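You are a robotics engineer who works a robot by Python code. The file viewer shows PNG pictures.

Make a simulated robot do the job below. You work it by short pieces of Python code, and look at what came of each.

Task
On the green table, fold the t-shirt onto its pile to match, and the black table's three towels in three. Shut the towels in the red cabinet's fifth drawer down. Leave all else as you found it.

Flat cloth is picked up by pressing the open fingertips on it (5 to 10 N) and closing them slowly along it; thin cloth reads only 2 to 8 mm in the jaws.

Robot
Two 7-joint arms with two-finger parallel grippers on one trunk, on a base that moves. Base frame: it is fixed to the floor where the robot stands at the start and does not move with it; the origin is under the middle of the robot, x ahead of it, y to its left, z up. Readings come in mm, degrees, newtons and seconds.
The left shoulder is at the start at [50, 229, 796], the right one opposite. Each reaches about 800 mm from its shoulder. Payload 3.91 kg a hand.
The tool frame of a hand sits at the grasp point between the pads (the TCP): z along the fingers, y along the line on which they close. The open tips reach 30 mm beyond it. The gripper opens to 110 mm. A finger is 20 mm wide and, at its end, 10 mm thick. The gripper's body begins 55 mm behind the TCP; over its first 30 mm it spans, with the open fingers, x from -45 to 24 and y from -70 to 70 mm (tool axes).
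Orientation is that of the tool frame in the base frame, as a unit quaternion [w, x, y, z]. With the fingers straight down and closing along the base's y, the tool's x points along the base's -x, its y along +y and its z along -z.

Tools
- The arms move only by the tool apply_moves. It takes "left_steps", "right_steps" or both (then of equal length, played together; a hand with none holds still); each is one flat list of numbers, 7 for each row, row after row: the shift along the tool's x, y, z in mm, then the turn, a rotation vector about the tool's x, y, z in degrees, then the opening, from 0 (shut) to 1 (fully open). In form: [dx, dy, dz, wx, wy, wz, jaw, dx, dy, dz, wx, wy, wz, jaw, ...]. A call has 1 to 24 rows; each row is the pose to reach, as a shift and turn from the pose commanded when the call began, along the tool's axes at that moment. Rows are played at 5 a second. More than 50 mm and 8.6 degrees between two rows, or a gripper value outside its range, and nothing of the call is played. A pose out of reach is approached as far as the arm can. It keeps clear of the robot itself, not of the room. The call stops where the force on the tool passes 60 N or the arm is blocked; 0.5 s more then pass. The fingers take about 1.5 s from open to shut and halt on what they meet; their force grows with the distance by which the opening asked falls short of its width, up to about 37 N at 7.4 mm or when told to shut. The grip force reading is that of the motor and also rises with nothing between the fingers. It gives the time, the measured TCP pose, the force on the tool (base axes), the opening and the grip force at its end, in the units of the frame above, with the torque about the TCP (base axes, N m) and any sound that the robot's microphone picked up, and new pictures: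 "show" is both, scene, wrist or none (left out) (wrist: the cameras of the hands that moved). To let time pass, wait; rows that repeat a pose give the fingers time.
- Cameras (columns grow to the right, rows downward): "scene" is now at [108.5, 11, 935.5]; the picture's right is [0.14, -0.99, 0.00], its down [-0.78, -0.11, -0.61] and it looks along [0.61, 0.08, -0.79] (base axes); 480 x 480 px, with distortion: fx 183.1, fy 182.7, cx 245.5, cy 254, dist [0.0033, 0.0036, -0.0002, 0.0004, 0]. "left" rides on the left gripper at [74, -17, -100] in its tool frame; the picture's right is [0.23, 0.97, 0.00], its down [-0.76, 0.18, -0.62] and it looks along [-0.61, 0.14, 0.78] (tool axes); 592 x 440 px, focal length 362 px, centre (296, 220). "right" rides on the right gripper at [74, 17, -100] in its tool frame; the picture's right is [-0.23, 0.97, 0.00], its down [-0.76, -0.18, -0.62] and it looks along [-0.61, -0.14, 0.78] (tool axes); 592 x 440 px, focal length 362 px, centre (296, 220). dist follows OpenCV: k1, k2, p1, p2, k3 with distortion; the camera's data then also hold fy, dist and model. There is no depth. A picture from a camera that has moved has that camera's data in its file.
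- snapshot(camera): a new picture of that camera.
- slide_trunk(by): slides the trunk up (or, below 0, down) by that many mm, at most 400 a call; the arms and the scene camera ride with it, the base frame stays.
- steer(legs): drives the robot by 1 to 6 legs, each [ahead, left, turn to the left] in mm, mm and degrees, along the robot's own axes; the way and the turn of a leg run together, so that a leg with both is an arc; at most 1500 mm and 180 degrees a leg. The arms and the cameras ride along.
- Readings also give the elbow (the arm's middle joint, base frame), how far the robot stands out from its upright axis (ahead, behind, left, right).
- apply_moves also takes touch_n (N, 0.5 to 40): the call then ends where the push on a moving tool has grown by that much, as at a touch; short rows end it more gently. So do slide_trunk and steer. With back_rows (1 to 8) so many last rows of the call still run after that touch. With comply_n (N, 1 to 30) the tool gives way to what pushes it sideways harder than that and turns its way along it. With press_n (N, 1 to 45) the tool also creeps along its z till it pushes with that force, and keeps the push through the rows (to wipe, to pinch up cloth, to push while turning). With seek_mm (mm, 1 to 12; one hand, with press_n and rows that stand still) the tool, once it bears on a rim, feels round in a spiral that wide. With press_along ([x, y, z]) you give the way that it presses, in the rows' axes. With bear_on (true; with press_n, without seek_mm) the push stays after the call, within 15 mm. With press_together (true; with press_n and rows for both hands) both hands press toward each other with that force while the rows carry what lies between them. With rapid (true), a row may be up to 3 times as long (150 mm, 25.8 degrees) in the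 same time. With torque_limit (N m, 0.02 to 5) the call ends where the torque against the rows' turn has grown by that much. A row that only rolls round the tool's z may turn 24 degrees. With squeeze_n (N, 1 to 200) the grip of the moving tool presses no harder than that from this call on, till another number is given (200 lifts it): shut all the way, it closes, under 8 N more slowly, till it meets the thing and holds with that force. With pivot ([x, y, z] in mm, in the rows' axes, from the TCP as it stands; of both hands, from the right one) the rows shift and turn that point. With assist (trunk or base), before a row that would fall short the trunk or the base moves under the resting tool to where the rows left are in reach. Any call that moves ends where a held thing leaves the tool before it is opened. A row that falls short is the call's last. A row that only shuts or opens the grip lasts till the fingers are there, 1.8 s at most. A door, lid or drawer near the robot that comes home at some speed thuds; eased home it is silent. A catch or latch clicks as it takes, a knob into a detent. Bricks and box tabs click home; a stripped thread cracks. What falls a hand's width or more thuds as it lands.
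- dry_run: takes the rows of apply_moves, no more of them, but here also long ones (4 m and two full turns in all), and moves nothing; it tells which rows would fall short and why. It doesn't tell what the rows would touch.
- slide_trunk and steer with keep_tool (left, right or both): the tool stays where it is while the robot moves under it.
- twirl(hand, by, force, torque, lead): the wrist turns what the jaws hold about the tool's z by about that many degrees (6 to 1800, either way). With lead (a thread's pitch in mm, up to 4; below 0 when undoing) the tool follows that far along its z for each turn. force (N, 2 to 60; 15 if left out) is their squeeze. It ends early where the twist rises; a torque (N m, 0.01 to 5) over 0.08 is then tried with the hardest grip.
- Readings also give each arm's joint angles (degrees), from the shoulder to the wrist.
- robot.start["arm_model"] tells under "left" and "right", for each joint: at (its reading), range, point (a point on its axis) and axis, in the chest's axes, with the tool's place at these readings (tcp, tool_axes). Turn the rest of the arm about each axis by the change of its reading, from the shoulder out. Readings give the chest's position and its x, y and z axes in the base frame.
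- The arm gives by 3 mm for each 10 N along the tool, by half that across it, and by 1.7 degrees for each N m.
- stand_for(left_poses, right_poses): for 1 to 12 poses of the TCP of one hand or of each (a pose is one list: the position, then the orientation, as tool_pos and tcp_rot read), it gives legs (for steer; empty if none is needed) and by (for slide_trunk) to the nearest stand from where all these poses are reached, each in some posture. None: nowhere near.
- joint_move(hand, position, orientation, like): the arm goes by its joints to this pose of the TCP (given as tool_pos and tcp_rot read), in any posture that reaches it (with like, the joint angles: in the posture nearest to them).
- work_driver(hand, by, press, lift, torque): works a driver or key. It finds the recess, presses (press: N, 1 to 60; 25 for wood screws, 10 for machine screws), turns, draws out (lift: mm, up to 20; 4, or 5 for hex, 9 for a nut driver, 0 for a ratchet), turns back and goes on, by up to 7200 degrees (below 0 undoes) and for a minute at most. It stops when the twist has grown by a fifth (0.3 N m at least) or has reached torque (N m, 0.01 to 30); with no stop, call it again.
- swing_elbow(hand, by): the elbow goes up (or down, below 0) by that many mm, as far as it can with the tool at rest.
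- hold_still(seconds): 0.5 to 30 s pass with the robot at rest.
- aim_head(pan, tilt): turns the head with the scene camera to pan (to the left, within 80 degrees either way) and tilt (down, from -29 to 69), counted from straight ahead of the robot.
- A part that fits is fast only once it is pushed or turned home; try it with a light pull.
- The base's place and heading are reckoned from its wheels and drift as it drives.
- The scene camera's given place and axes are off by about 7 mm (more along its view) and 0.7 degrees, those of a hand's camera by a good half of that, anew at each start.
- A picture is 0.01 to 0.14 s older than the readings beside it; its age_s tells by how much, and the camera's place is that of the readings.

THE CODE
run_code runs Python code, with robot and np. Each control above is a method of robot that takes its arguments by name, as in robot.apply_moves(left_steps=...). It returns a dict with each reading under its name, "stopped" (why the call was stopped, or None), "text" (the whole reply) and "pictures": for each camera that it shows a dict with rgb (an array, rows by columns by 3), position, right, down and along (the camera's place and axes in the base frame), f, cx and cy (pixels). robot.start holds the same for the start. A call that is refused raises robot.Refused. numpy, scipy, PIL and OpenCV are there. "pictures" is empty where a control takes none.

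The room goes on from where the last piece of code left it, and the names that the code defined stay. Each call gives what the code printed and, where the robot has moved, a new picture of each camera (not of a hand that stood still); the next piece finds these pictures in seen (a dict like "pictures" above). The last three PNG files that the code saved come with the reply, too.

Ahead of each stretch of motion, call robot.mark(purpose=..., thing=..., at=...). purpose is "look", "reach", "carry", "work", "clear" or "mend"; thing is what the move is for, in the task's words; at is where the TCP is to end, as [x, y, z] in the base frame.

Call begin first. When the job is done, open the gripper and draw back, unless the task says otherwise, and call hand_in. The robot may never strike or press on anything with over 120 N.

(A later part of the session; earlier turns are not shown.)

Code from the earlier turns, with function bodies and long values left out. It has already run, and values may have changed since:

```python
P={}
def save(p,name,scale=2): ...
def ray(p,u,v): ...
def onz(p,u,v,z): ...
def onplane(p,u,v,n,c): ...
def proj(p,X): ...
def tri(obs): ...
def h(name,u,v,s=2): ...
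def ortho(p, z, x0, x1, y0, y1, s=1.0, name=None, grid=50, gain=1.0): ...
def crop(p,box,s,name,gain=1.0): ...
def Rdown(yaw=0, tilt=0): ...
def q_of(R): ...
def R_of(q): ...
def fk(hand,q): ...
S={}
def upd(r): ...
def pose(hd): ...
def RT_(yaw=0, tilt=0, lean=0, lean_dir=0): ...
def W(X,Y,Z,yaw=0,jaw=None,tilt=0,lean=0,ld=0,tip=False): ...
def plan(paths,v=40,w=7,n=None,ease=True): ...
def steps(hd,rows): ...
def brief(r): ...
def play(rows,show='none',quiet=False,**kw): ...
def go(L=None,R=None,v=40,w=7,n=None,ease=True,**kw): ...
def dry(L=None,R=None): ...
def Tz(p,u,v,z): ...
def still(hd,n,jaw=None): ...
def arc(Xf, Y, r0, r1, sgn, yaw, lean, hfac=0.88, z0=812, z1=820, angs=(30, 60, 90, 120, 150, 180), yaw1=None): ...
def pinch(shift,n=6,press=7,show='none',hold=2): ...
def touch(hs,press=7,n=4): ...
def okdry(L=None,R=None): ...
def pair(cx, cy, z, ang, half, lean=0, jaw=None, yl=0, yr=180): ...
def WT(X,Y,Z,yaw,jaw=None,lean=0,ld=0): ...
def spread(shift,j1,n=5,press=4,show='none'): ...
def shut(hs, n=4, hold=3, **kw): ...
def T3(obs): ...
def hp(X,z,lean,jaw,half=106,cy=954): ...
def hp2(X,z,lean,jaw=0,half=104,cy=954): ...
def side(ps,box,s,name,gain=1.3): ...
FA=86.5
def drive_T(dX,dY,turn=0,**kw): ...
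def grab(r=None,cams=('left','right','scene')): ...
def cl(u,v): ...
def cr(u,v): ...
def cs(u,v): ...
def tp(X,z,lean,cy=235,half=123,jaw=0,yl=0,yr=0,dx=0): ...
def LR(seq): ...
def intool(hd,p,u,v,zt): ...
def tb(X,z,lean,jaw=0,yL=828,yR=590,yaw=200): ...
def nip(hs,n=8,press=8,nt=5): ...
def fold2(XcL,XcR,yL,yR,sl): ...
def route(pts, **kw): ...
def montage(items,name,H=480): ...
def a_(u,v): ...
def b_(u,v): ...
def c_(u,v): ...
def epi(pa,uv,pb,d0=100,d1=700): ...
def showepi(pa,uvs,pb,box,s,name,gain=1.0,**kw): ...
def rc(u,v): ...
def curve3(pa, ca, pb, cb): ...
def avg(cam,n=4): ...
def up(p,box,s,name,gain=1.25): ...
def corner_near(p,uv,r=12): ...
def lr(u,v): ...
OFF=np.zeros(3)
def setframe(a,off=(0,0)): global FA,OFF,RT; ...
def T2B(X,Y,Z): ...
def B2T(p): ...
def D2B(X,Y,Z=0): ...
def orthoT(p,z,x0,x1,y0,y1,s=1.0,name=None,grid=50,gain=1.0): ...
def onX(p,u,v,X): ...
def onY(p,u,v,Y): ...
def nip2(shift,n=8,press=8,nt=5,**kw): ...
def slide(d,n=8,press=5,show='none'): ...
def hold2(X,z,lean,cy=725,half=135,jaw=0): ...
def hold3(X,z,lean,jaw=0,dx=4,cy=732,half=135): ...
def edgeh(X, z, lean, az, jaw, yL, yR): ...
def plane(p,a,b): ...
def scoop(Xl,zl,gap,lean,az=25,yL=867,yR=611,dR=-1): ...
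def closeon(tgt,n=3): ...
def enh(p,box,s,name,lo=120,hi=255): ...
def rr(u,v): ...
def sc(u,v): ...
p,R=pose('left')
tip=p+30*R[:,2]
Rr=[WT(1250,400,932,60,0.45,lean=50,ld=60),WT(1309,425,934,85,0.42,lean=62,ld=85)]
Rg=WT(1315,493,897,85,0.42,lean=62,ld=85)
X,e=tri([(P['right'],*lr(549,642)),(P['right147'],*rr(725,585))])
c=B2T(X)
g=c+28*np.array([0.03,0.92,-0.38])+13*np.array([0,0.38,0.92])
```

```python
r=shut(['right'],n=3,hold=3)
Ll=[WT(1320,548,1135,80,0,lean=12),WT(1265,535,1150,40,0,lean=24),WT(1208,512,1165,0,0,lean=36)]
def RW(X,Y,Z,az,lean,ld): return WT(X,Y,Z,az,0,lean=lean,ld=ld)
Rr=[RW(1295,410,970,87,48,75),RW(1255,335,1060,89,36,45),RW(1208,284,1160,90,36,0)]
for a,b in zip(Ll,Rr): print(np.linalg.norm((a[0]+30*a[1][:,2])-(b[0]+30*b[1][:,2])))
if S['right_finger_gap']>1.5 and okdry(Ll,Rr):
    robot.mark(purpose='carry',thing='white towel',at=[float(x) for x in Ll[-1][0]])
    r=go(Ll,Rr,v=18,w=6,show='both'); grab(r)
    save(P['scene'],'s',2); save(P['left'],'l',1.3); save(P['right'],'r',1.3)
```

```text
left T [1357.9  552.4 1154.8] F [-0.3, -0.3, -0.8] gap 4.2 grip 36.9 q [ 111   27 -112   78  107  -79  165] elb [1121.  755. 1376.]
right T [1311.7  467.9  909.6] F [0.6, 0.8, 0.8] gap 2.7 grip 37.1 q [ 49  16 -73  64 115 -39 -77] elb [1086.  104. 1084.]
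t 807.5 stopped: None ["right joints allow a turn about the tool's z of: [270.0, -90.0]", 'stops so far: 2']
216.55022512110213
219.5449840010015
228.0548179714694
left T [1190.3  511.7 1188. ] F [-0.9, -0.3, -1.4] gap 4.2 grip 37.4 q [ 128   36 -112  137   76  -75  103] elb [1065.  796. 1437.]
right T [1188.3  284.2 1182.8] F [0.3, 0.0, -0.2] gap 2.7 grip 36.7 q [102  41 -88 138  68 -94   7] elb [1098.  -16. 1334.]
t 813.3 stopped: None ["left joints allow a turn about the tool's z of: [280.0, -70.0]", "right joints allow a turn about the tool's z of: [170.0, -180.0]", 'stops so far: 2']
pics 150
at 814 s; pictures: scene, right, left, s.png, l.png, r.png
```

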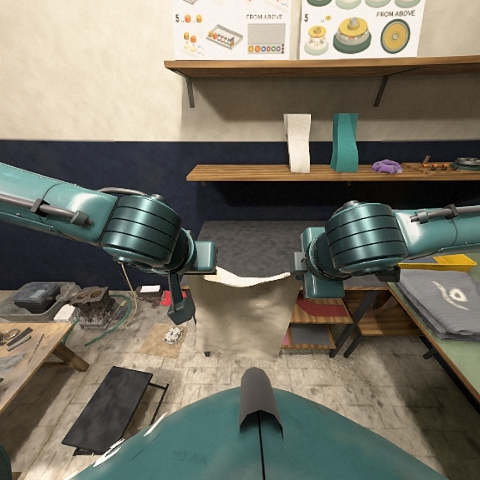

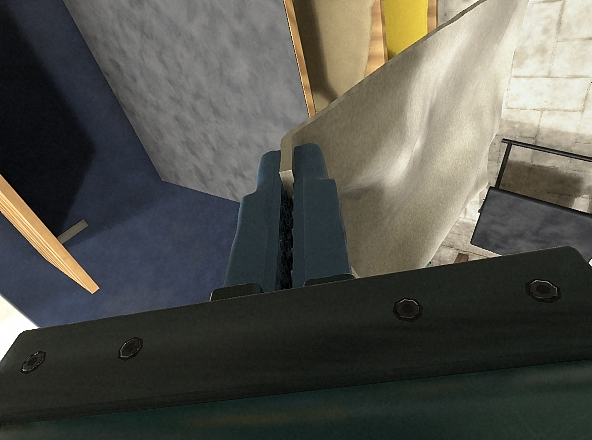

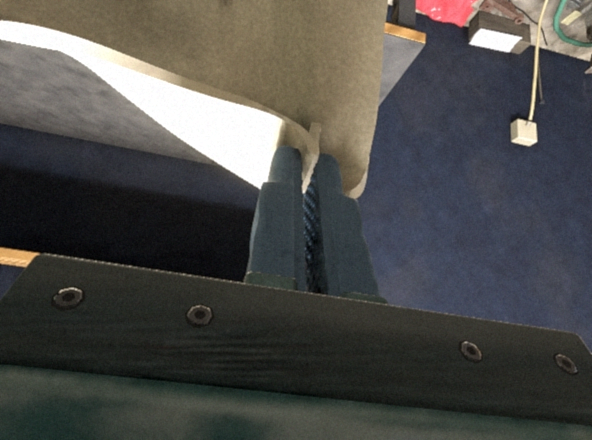

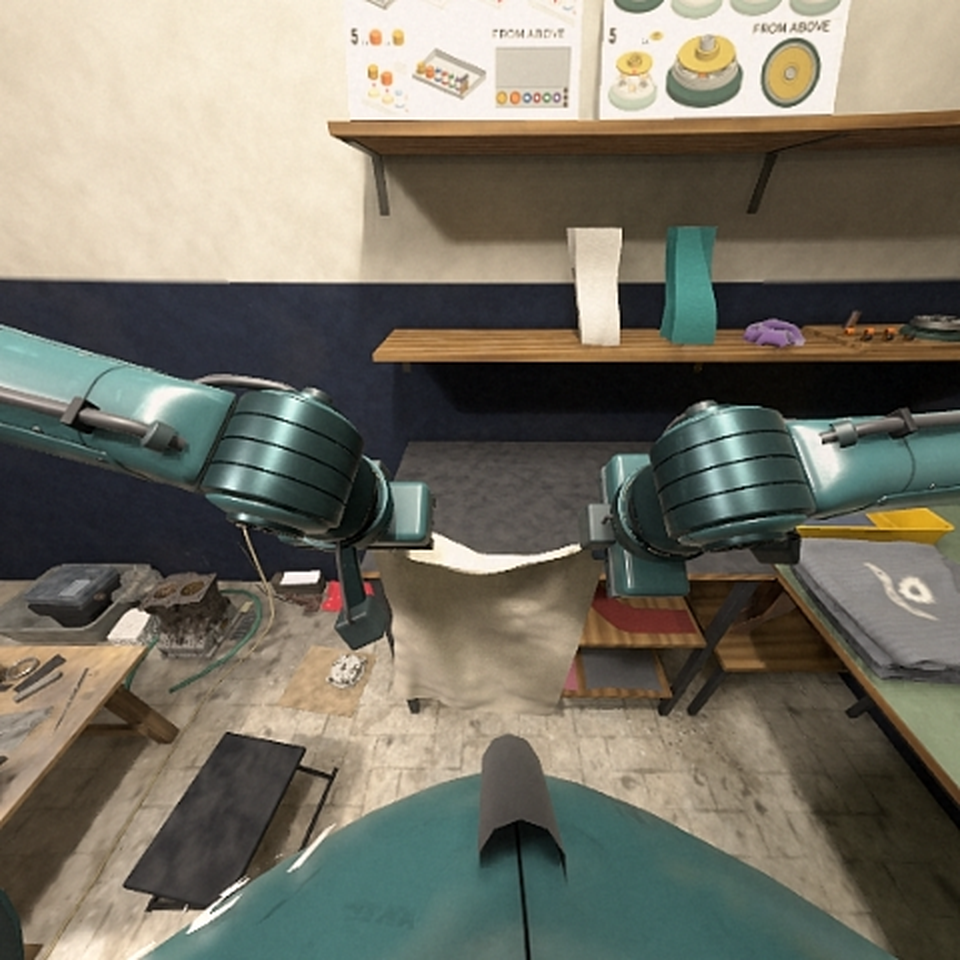

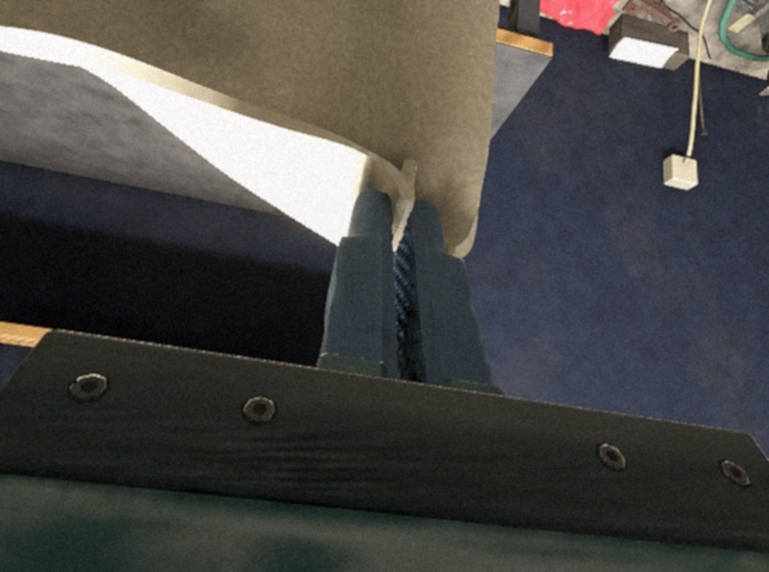

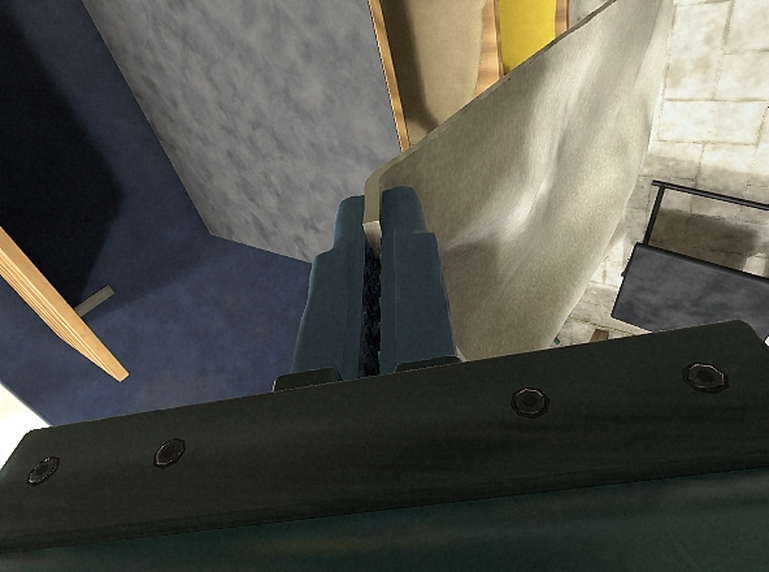

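```python
setframe(-5.4,(29,-9))
robot.mark(purpose='carry',thing='white towel',at=[float(x) for x in T2B(250,1165,1188)])
r=route([(-225,1052,0),(-130,1052,0)])
grab(r); avg('scene',3); save(P['scene'],'s',2)
orthoT(P['scene'],810,150,900,400,1600,0.85,'o',50); save(P['right'],'r',1.4)
```

```text
left T [ 254.5 1148.4 1188.2] F [-0.4, 1.0, -1.6] gap 3.8 grip 37.1 q [ 128   36 -112  137   76  -75  102] elb [ 133. 1434. 1437.]
right T [ 248.2  920.1 1182.6] F [0.3, -0.3, -0.1] gap 2.7 grip 37.3 q [102  41 -88 138  68 -94   6] elb [ 150.  622. 1334.]
t 819.2 stopped: None ['stops so far: 2', 'cut short: leg 1']
base [-136.8 1044.  1281.3] heading -1.0 [420.0, 300.0, 460.0, 480.0]
pics 151
at 820 s; pictures: scene, right, left, s.png, o.png, r.png
```

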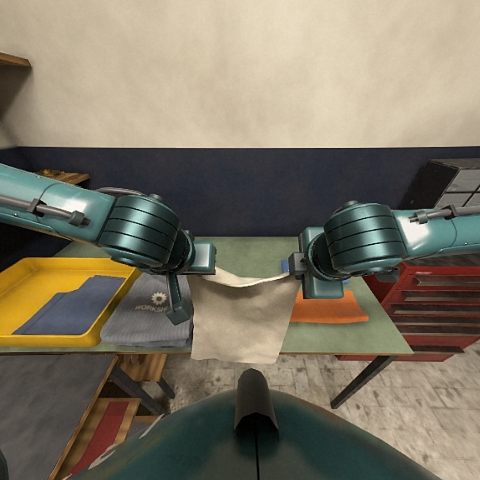

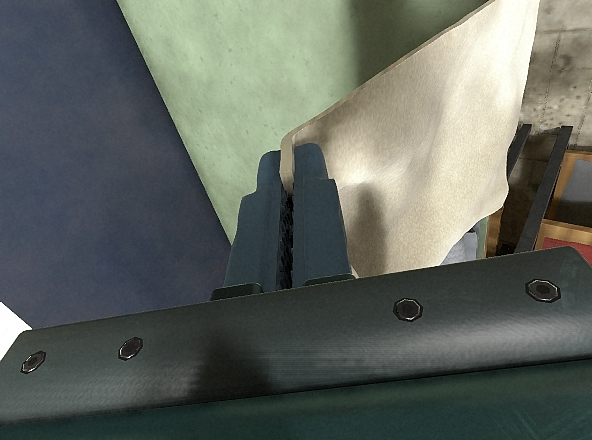

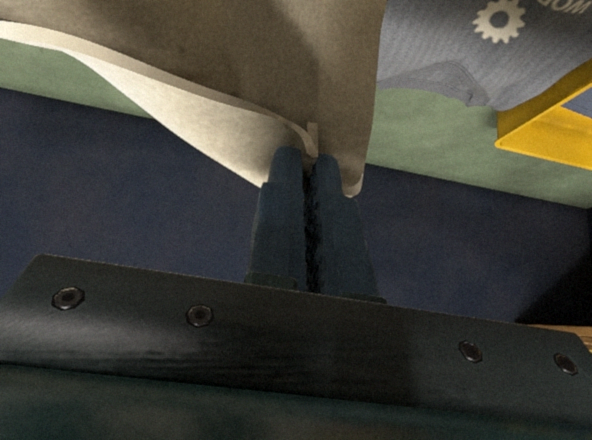

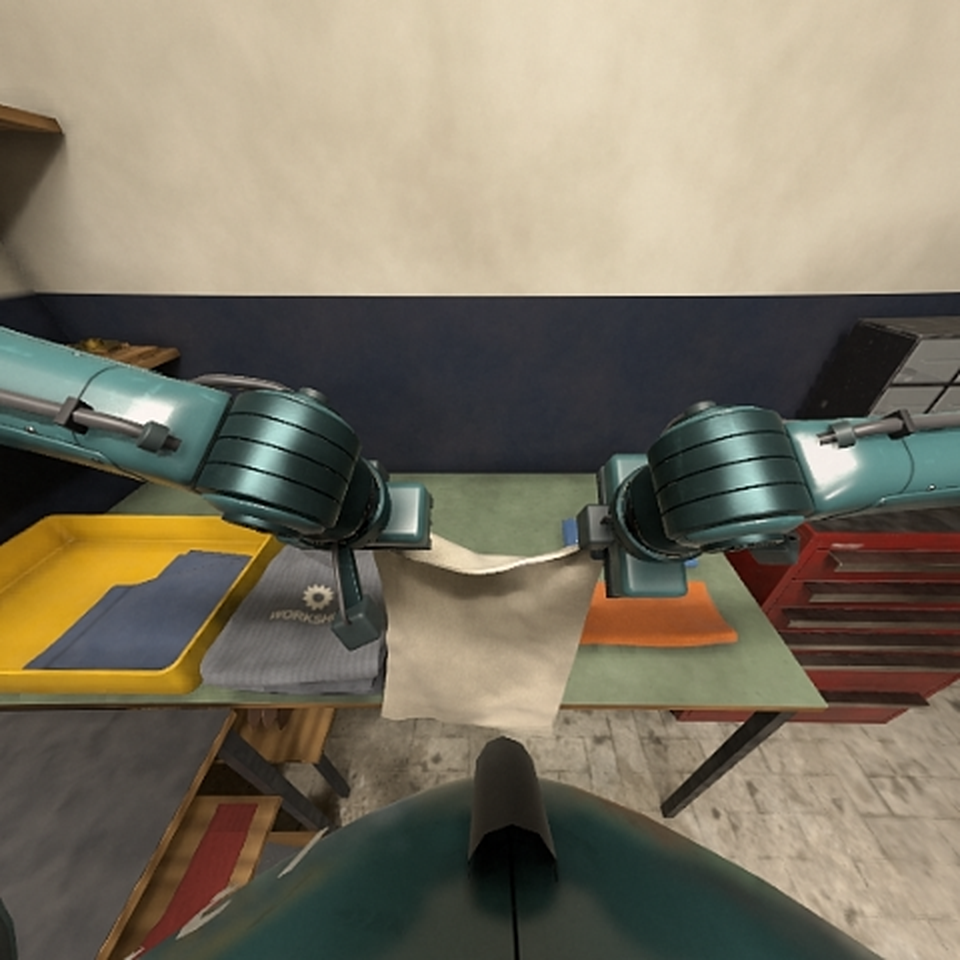

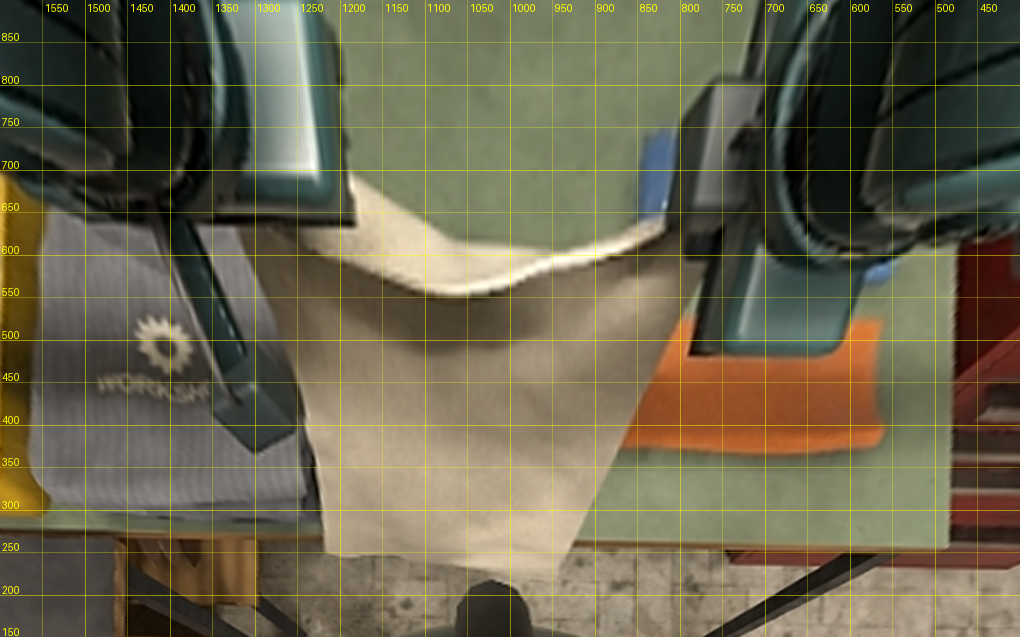

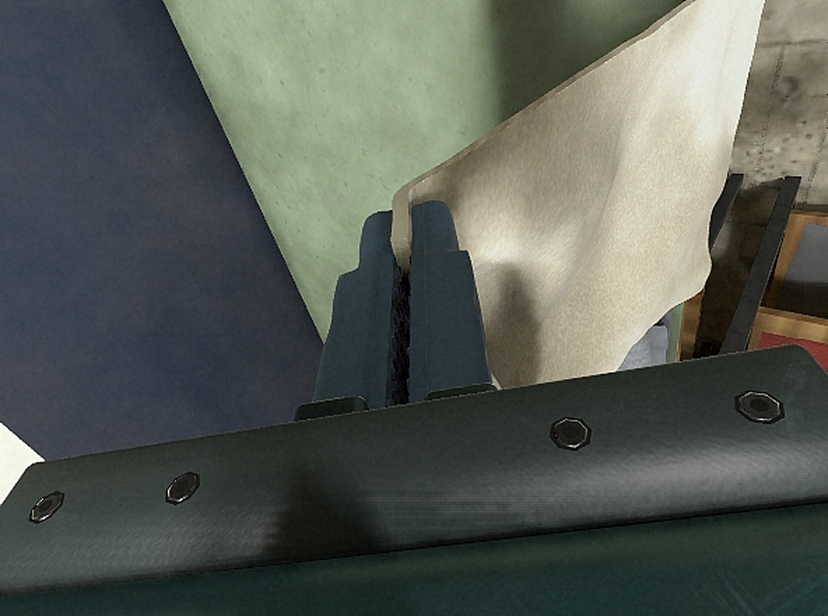

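```python
def anchor(p,uvs,corner):
    # fit the frame to the green table's front edge (scene picture); corner = front right corner pixel
    B=np.array([onz(p,u,v,810) for u,v in uvs+[corner]]); d=np.linalg.svd(B[:,:2]-B[:,:2].mean(0))[2][0]; d*=np.sign(d[1])
    a=np.degrees(np.arctan2(-d[0],d[1])); setframe(a); T=np.array([B2T(b) for b in B])
    setframe(a,(261-T[:,0].mean(),495-T[-1,1])); print('frame',round(a,2),OFF.round(),np.round(T[:,0]-T[:,0].mean(),1))
crop(P['scene'],(0,320,480,380),2.6,'c',1.1)
def edgerow(p,u,v0,v1):
    c=p['rgb'][v0:v1,u-3:u+4].astype(float).mean(1); g=c[:,1]-c[:,0]
    i=np.argmin(np.diff(g)); return v0+i+0.5
uv=[(u,edgerow(P['scene'],u,345,360)) for u in (40,100,160,300,350,400)]; print(uv)
anchor(P['scene'],uv,(413.5,uv[-1][1]))
print(T3([(P['right'],504,203),(P['scene'],191,358+3)]))
for uvv in [(191,358),(275,363)]: print(onX(P['scene'],uvv[0],uvv[1]+3,245))
orthoT(P['scene139'],810,200,800,850,1600,1.2,'o2',50)
orthoT(P['scene'],810,200,800,850,1600,1.2,'o',50)
brief({'text':'','stopped':None}); print(B2T(list(S['robot x, y, heading'][:2])+[0]),S['robot x, y, heading'][2]-FA)
```

```text
[(40, np.float64(350.5)), (100, np.float64(351.5)), (160, np.float64(351.5)), (300, np.float64(351.5)), (350, np.float64(352.5)), (400, np.float64(352.5))]
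frame -6.57 [44. -3.  0.] [ 2.6 -1.7 -1.7  0.5 -1.4  0.5  1.1]
(array([ 243., 1232.,  771.]), [2.6, 2.6])
[ 245. 1233.  773.]
[245. 945. 735.]
left T [ 246.1 1158.8 1188.2] F [-0.4, 1.0, -1.6] gap 3.8 grip 37.1 q [ 128   36 -112  137   76  -75  102] elb [ 118. 1442. 1437.]
right T [ 244.5  930.5 1182.6] F [0.3, -0.3, -0.1] gap 2.7 grip 37.3 q [102  41 -88 138  68 -94   6] elb [ 152.  631. 1334.]
t 819.2 stopped: None ['']
[-143.  1046.5    0. ] 0.17199553765542408
at 820 s; pictures: c.png, o2.png, o.png
```

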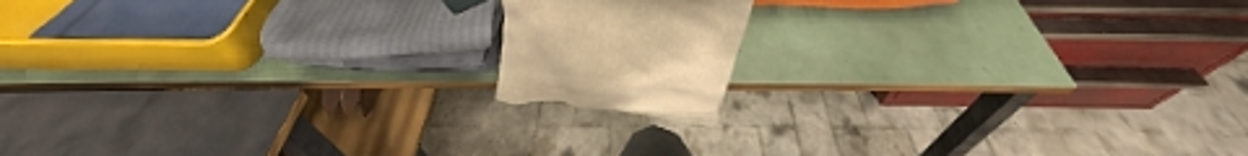

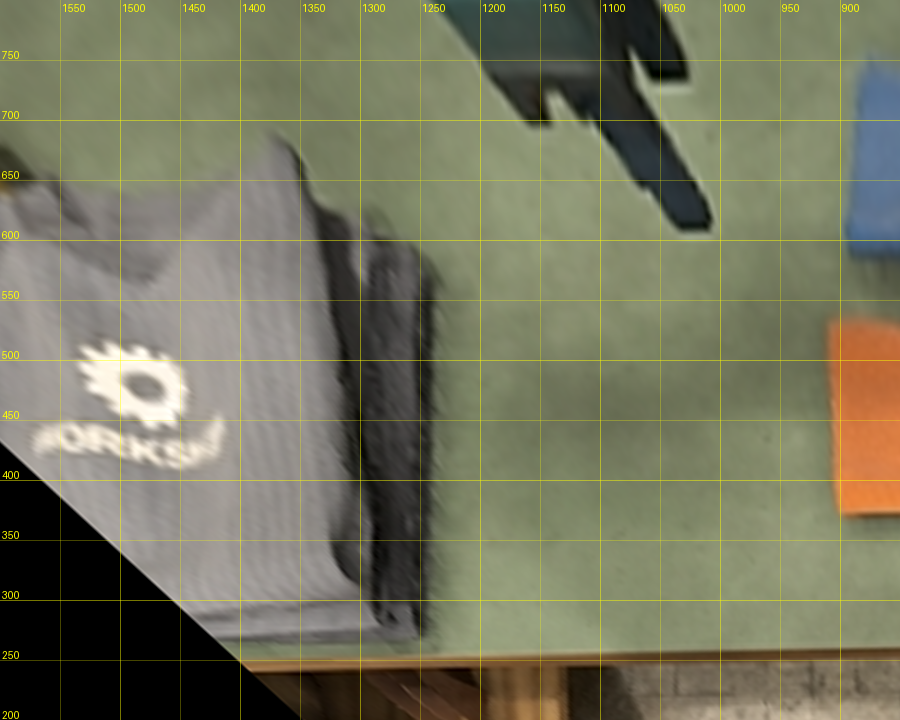

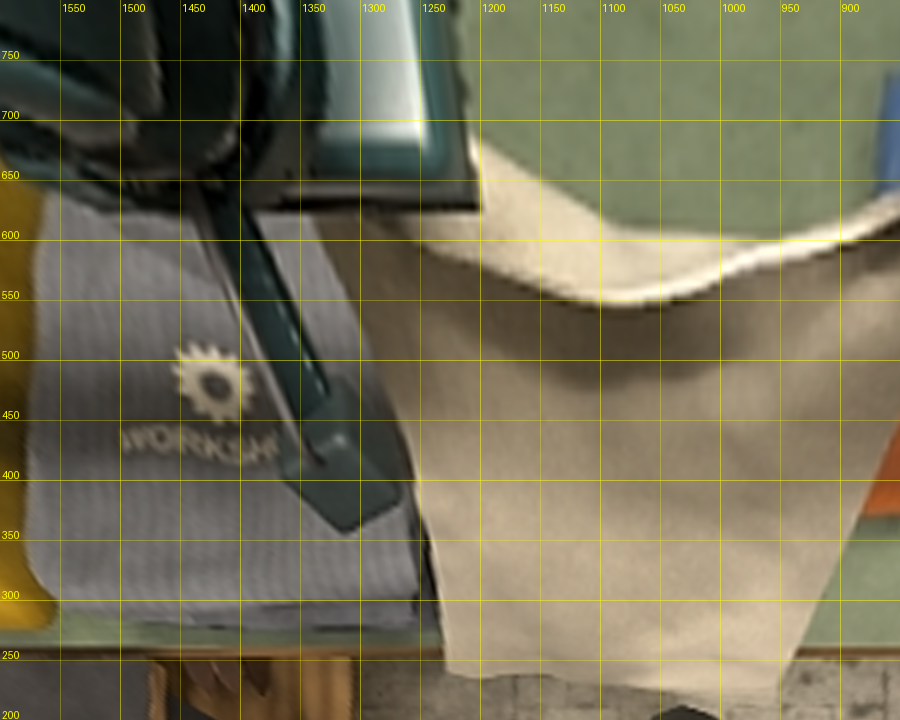

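```python
def holdw(XL,zL,XR,zR,lean,jaw=0,yL=1161,yR=929): return (WT(XL,yL,zL,0,jaw,lean=lean),WT(XR,yR,zR,90,jaw,lean=lean))
robot.mark(purpose='carry',thing='white towel',at=[float(x) for x in holdw(535,948,565,962,45)[0][0]])
r=upd(robot.slide_trunk(by=-140))
Ll,Rr=LR([holdw(275,988,280,1020,38),holdw(400,972,425,995,43),holdw(530,948,560,962,45)])
if okdry(Ll,Rr):
    r=go(Ll,Rr,v=22,w=6,show='both'); grab(r); avg('scene',3)
    save(P['scene'],'s',2); orthoT(P['scene'],810,150,800,700,1400,1.3,'o',50); save(P['left'],'l',1.3)
```

```text
left T [ 507.4 1161.1  968.1] F [-0.3, 1.4, -1.7] gap 3.8 grip 36.9 q [ 106   22 -121   84   59  -49   81] elb [ 194. 1376. 1212.]
right T [537.2 928.3 983. ] F [-0.1, -0.2, 0.0] gap 2.7 grip 37.0 q [ 90  25 -95  76  52 -60 -26] elb [ 201.  707. 1142.]
t 827.9 stopped: None ["left joints allow a turn about the tool's z of: [260.0, -170.0]", "right joints allow a turn about the tool's z of: [260.0, -160.0]", 'stops so far: 2']
pics 152
at 829 s; pictures: scene, right, left, s.png, o.png, l.png
```

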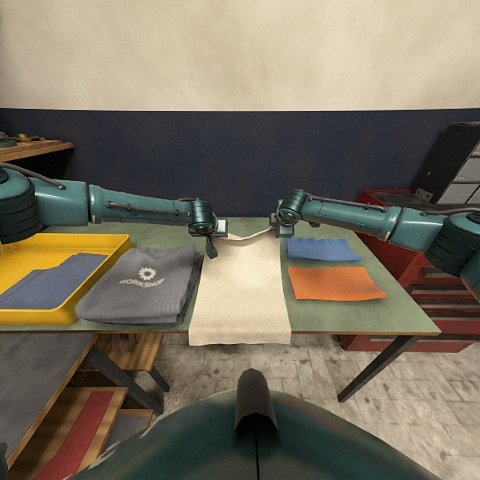

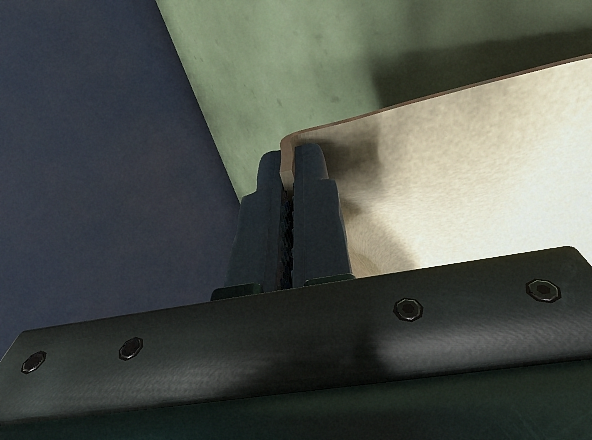

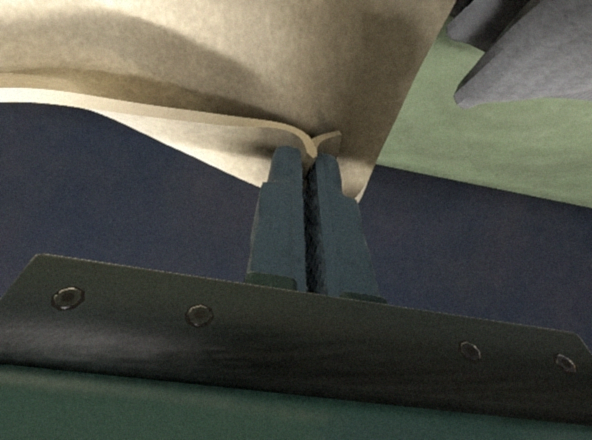

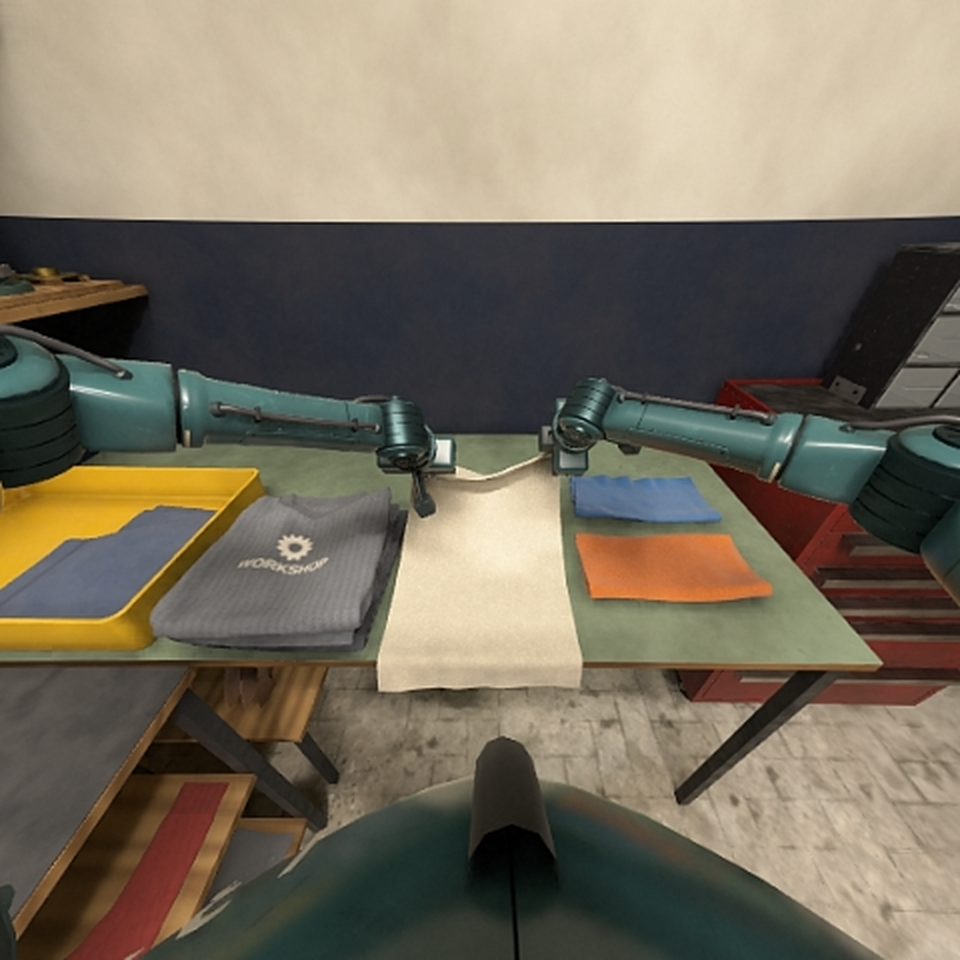

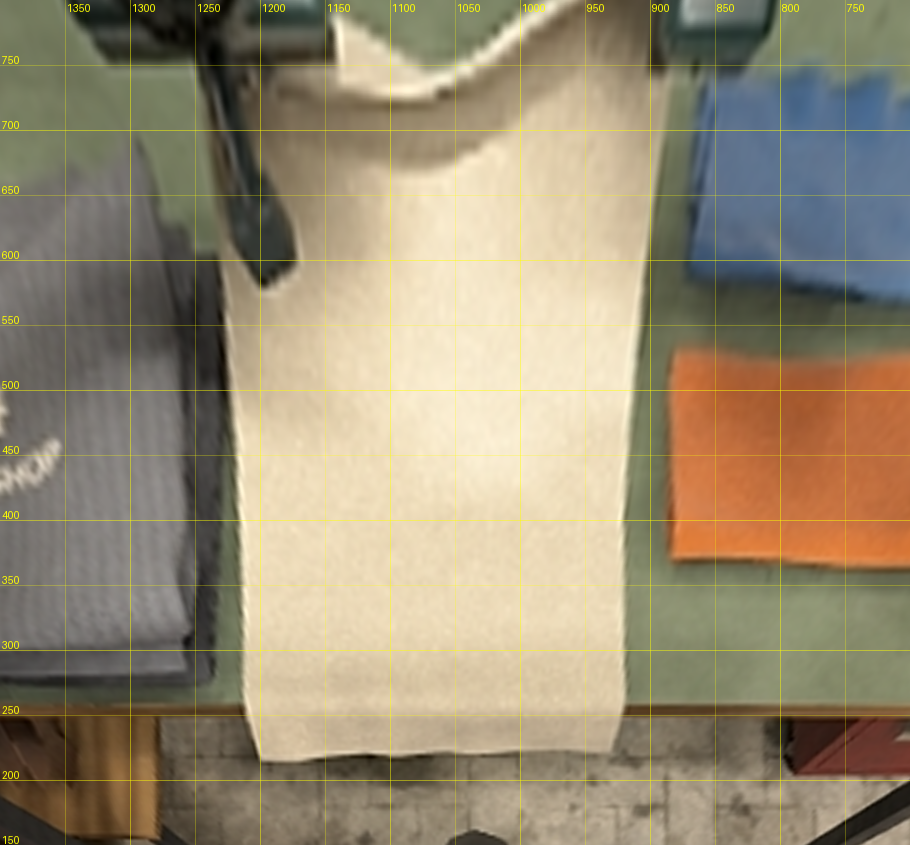

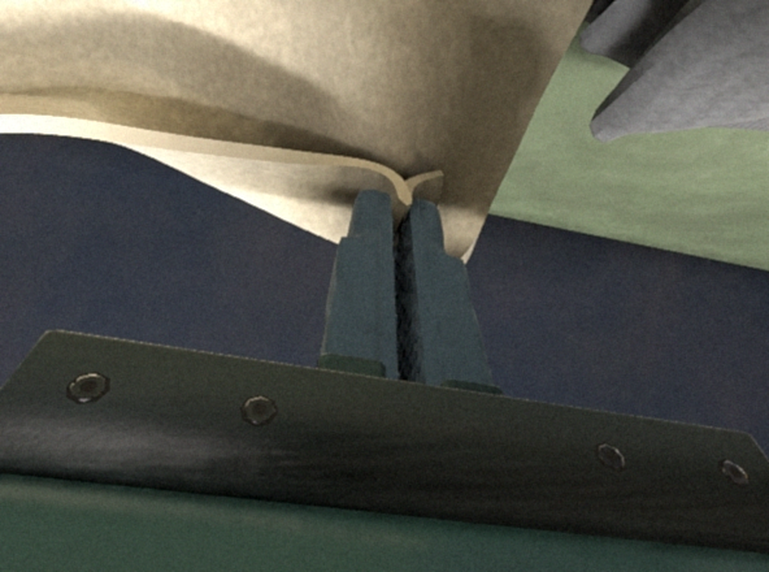

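```python
def hw(XL,zL,lL,XR,zR,lR,jl=0,jr=0,yL=1166,yR=933): return (WT(XL,yL,zL,0,jl,lean=lL),WT(XR,yR,zR,90,jr,lean=lR))
seq=[hw(560,942,45,582,953,45,yL=1163,yR=930),hw(548,915,42,565,925,45,yL=1164,yR=931),hw(508,903,38,512,910,45),hw(455,868,35,450,873,45),hw(404,826,33,398,828,46)]
if okdry(*LR(seq)):
    robot.mark(purpose='work',thing='white towel, first fold',at=[float(x) for x in seq[-1][0][0]])
    r=go(*LR(seq),v=16,w=6,show='both'); grab(r); avg('scene',3)
    orthoT(P['scene'],812,150,800,700,1400,1.3,'o',50); save(P['left'],'l',1.3); save(P['right'],'r',1.3)
```

```text
left T [ 387.8 1164.8  851.1] F [-0.1, 0.6, -1.2] gap 3.8 grip 36.9 q [  98   27 -126  103   50  -54   97] elb [ 192. 1401. 1172.]
right T [377.5 933.3 848.3] F [0.3, -0.3, 0.4] gap 2.7 grip 36.5 q [  75   35 -103  109   23  -71    4] elb [ 167.  656. 1070.]
t 833.0 stopped: None ["left joints allow a turn about the tool's z of: [280.0, -160.0]", "right joints allow a turn about the tool's z of: [240.0, -210.0]", 'stops so far: 2']
pics 153
at 833 s; pictures: scene, right, left, o.png, l.png, r.png
```

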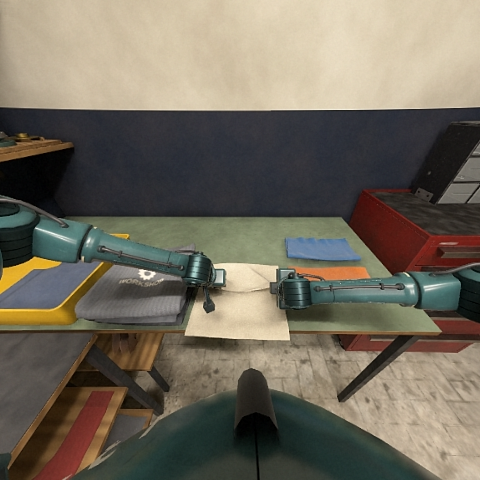

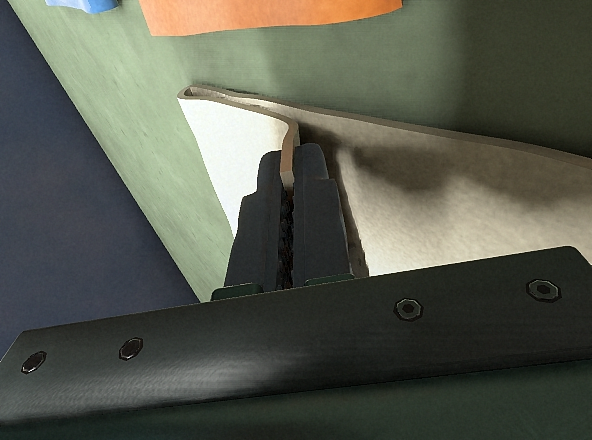

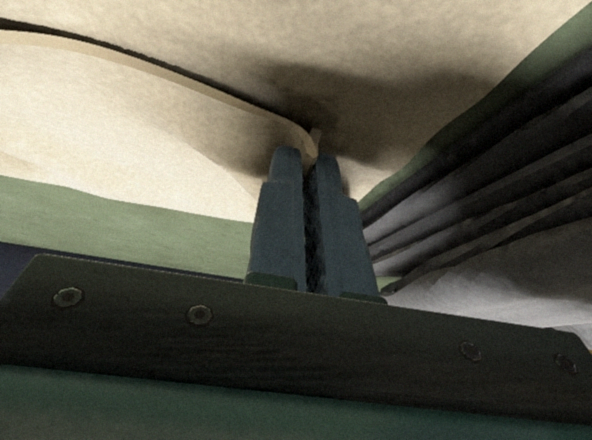

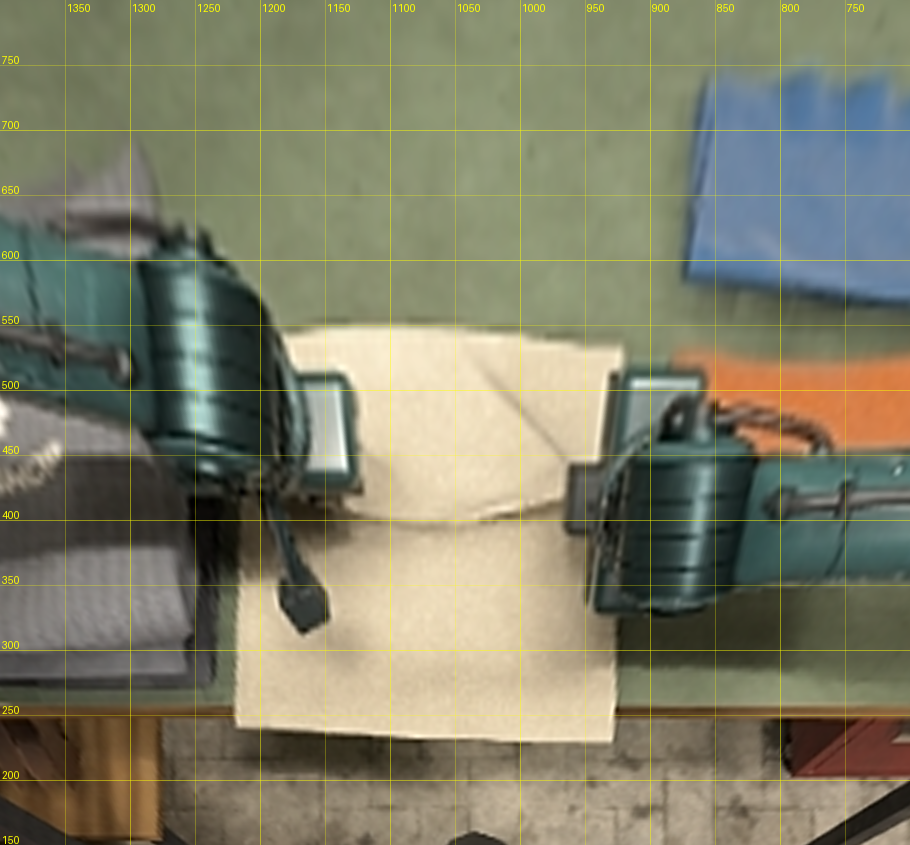

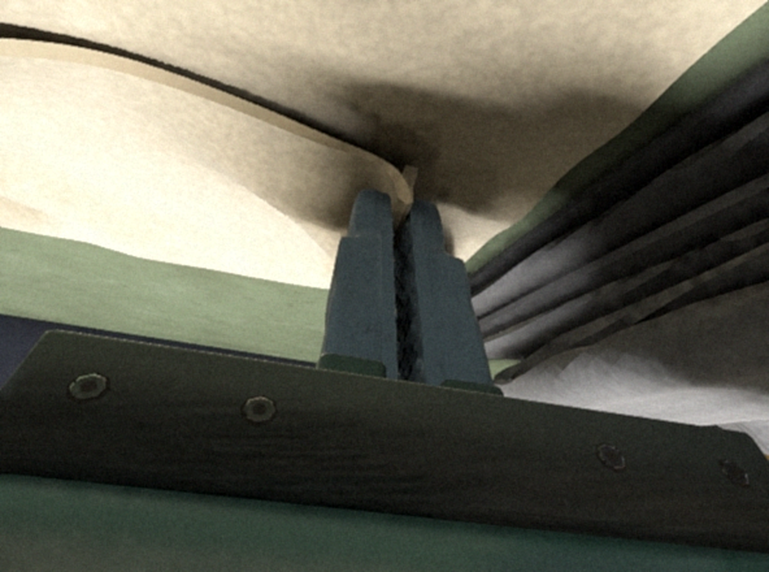

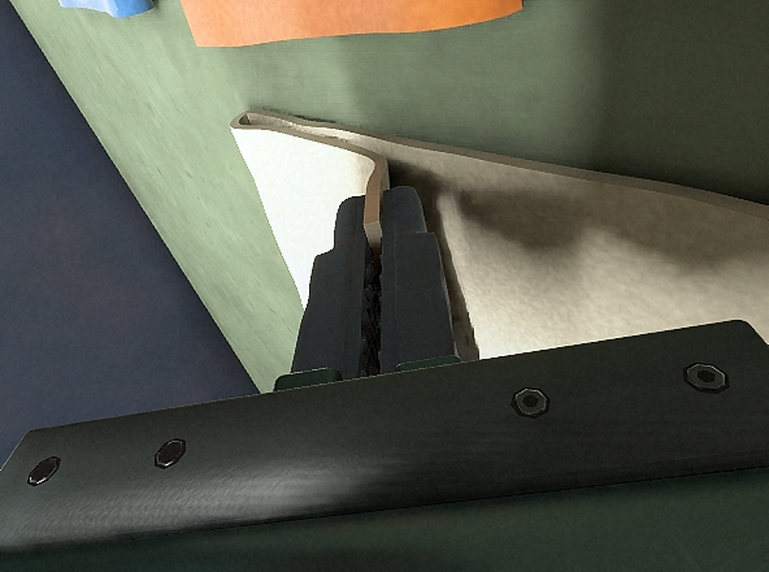

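```python
yL,yR=1206,941
sw=[hw(345,848,42,338,838,52,0.3,0.3,yL=1176),(WT(262,1190,866,-40,0.36,lean=56),edgeh(265,850,62,12,0.38,yL,yR)[1]),edgeh(200,828,75,22,0.42,yL+6,yR-6),edgeh(192,800,84,25,0.42,yL+12,yR-12)]
if okdry(*LR(sw)):
    robot.mark(purpose='clear',thing='white towel',at=[float(x) for x in sw[0][0][0]])
    r=go(*LR([hw(400,830,33,396,829,46,0.26,0.22,yL=1172)]),n=4,ease=False,quiet=True)
    robot.mark(purpose='reach',thing='white towel, near corners',at=[float(x) for x in sw[-1][0][0]])
    r=go(*LR(sw),v=20,w=6.5,show='both'); grab(r); avg('scene',3)
    orthoT(P['scene'],812,150,800,700,1400,1.3,'o',50); save(P['left'],'l',1.5); save(P['right'],'r',1.5)
```

```text
left T [ 163.6 1231.8  804. ] F [0.7, 2.4, -3.8] gap 46.7 grip 0.1 q [  48   60 -129  122  -80  -73   40] elb [  22. 1538. 1020.]
right T [165.  915.6 802.9] F [0.3, -0.4, 0.1] gap 46.0 grip 0.2 q [  44   51 -125  122  -74  -77   32] elb [ 50. 589. 985.]
t 839.2 stopped: None ["left joints allow a turn about the tool's z of: [210.0, -130.0]", "right joints allow a turn about the tool's z of: [140.0, -210.0]", 'stops so far: 2']
pics 154
at 839 s; pictures: scene, right, left, o.png, l.png, r.png
```

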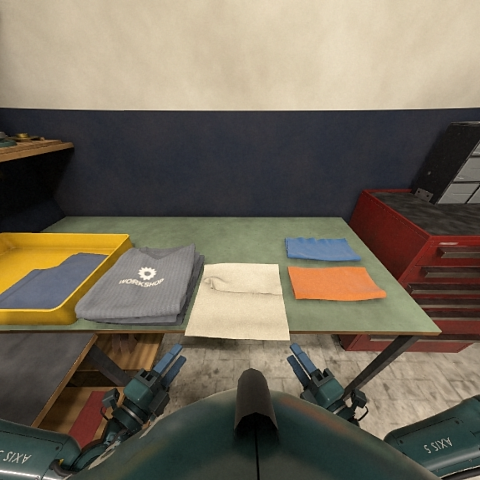

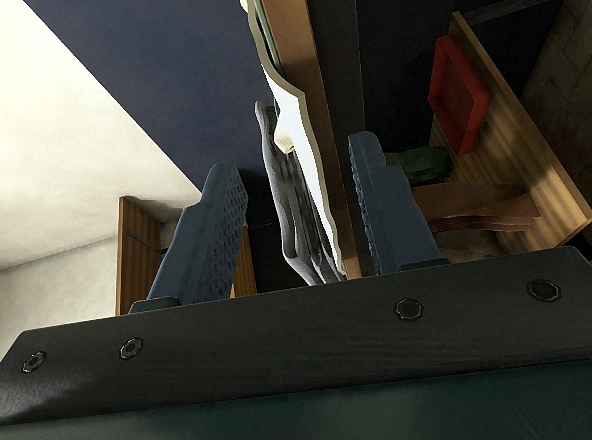

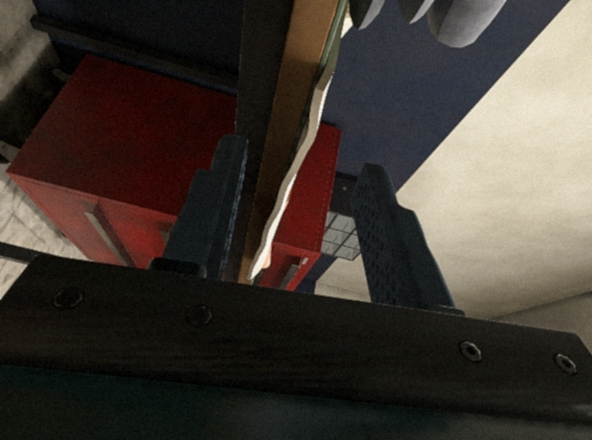

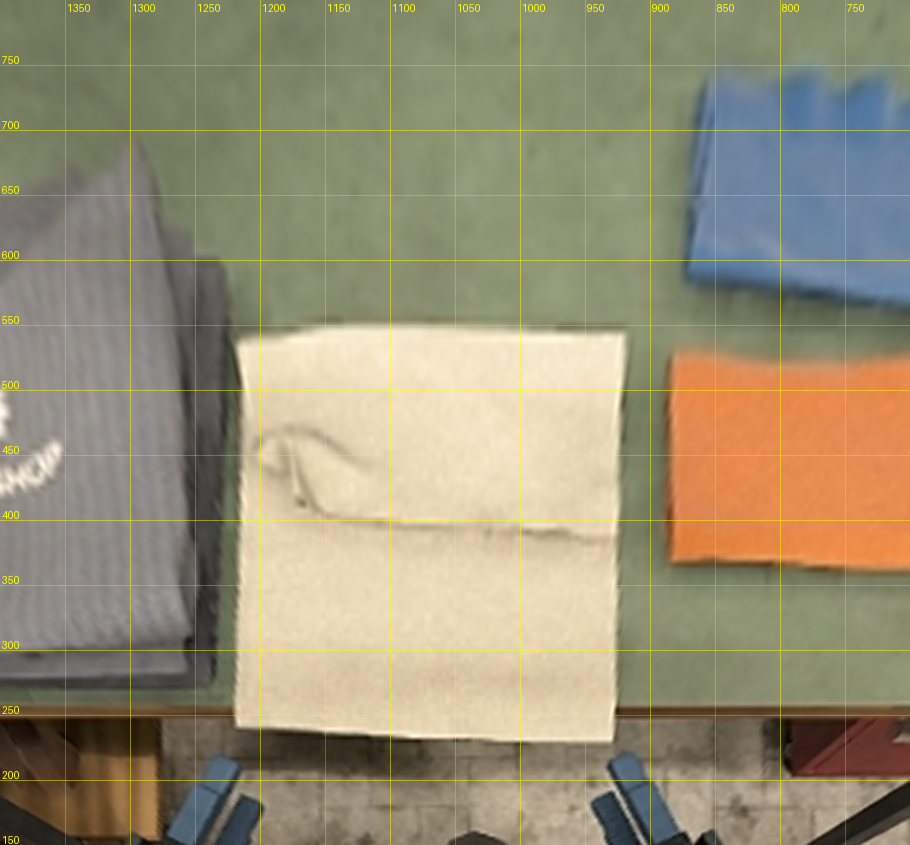

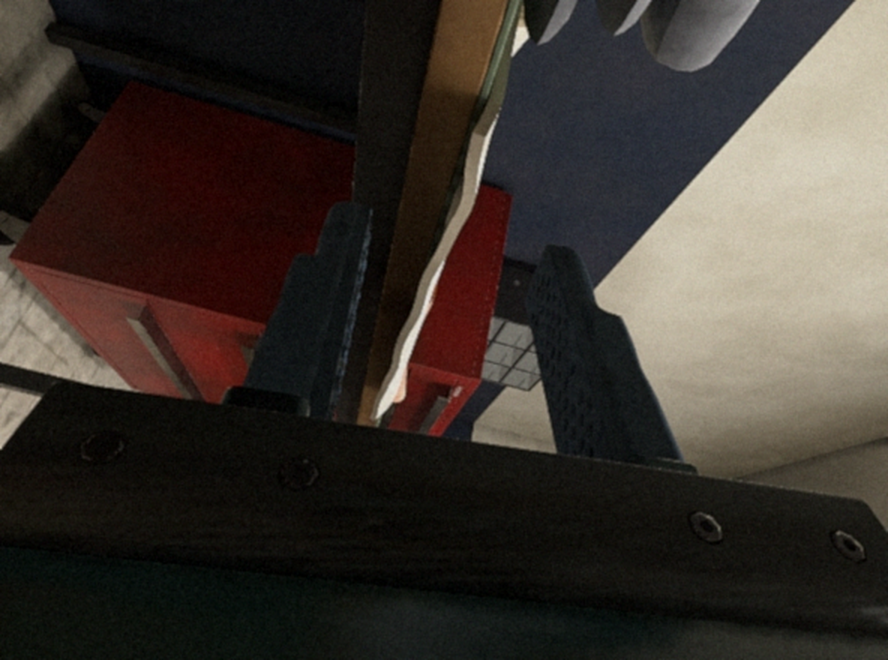

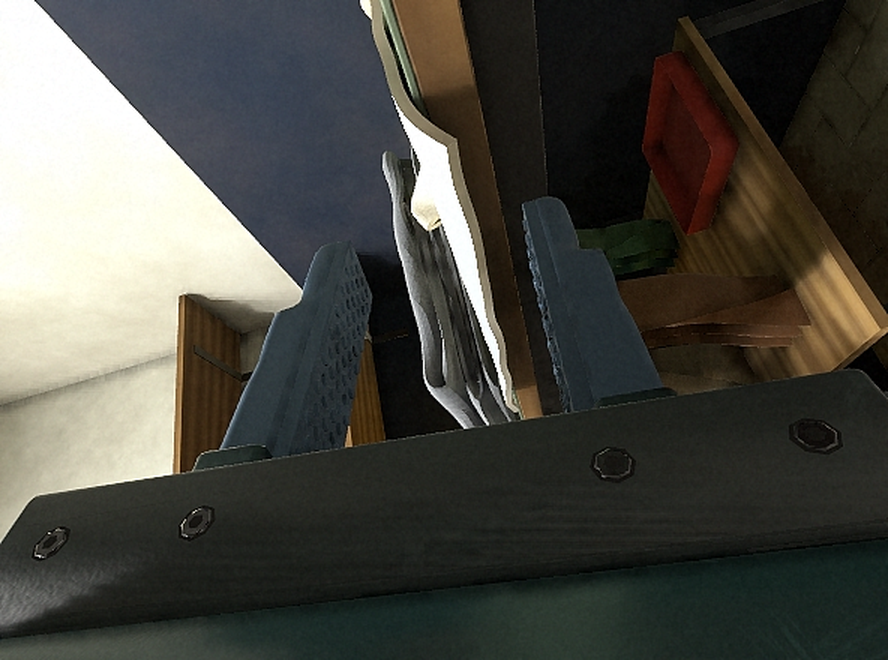

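```python
avg('scene',8)
enh(P['scene'],(185,255,250,310),15,'s',120,250)
avg('right',2); enh(P['right'],(255,85,325,175),11,'r',100,255)
enh(P['left153'],(230,90,420,240),5,'l',0,200)
```

```text
at 839 s; pictures: s.png, r.png, l.png
```

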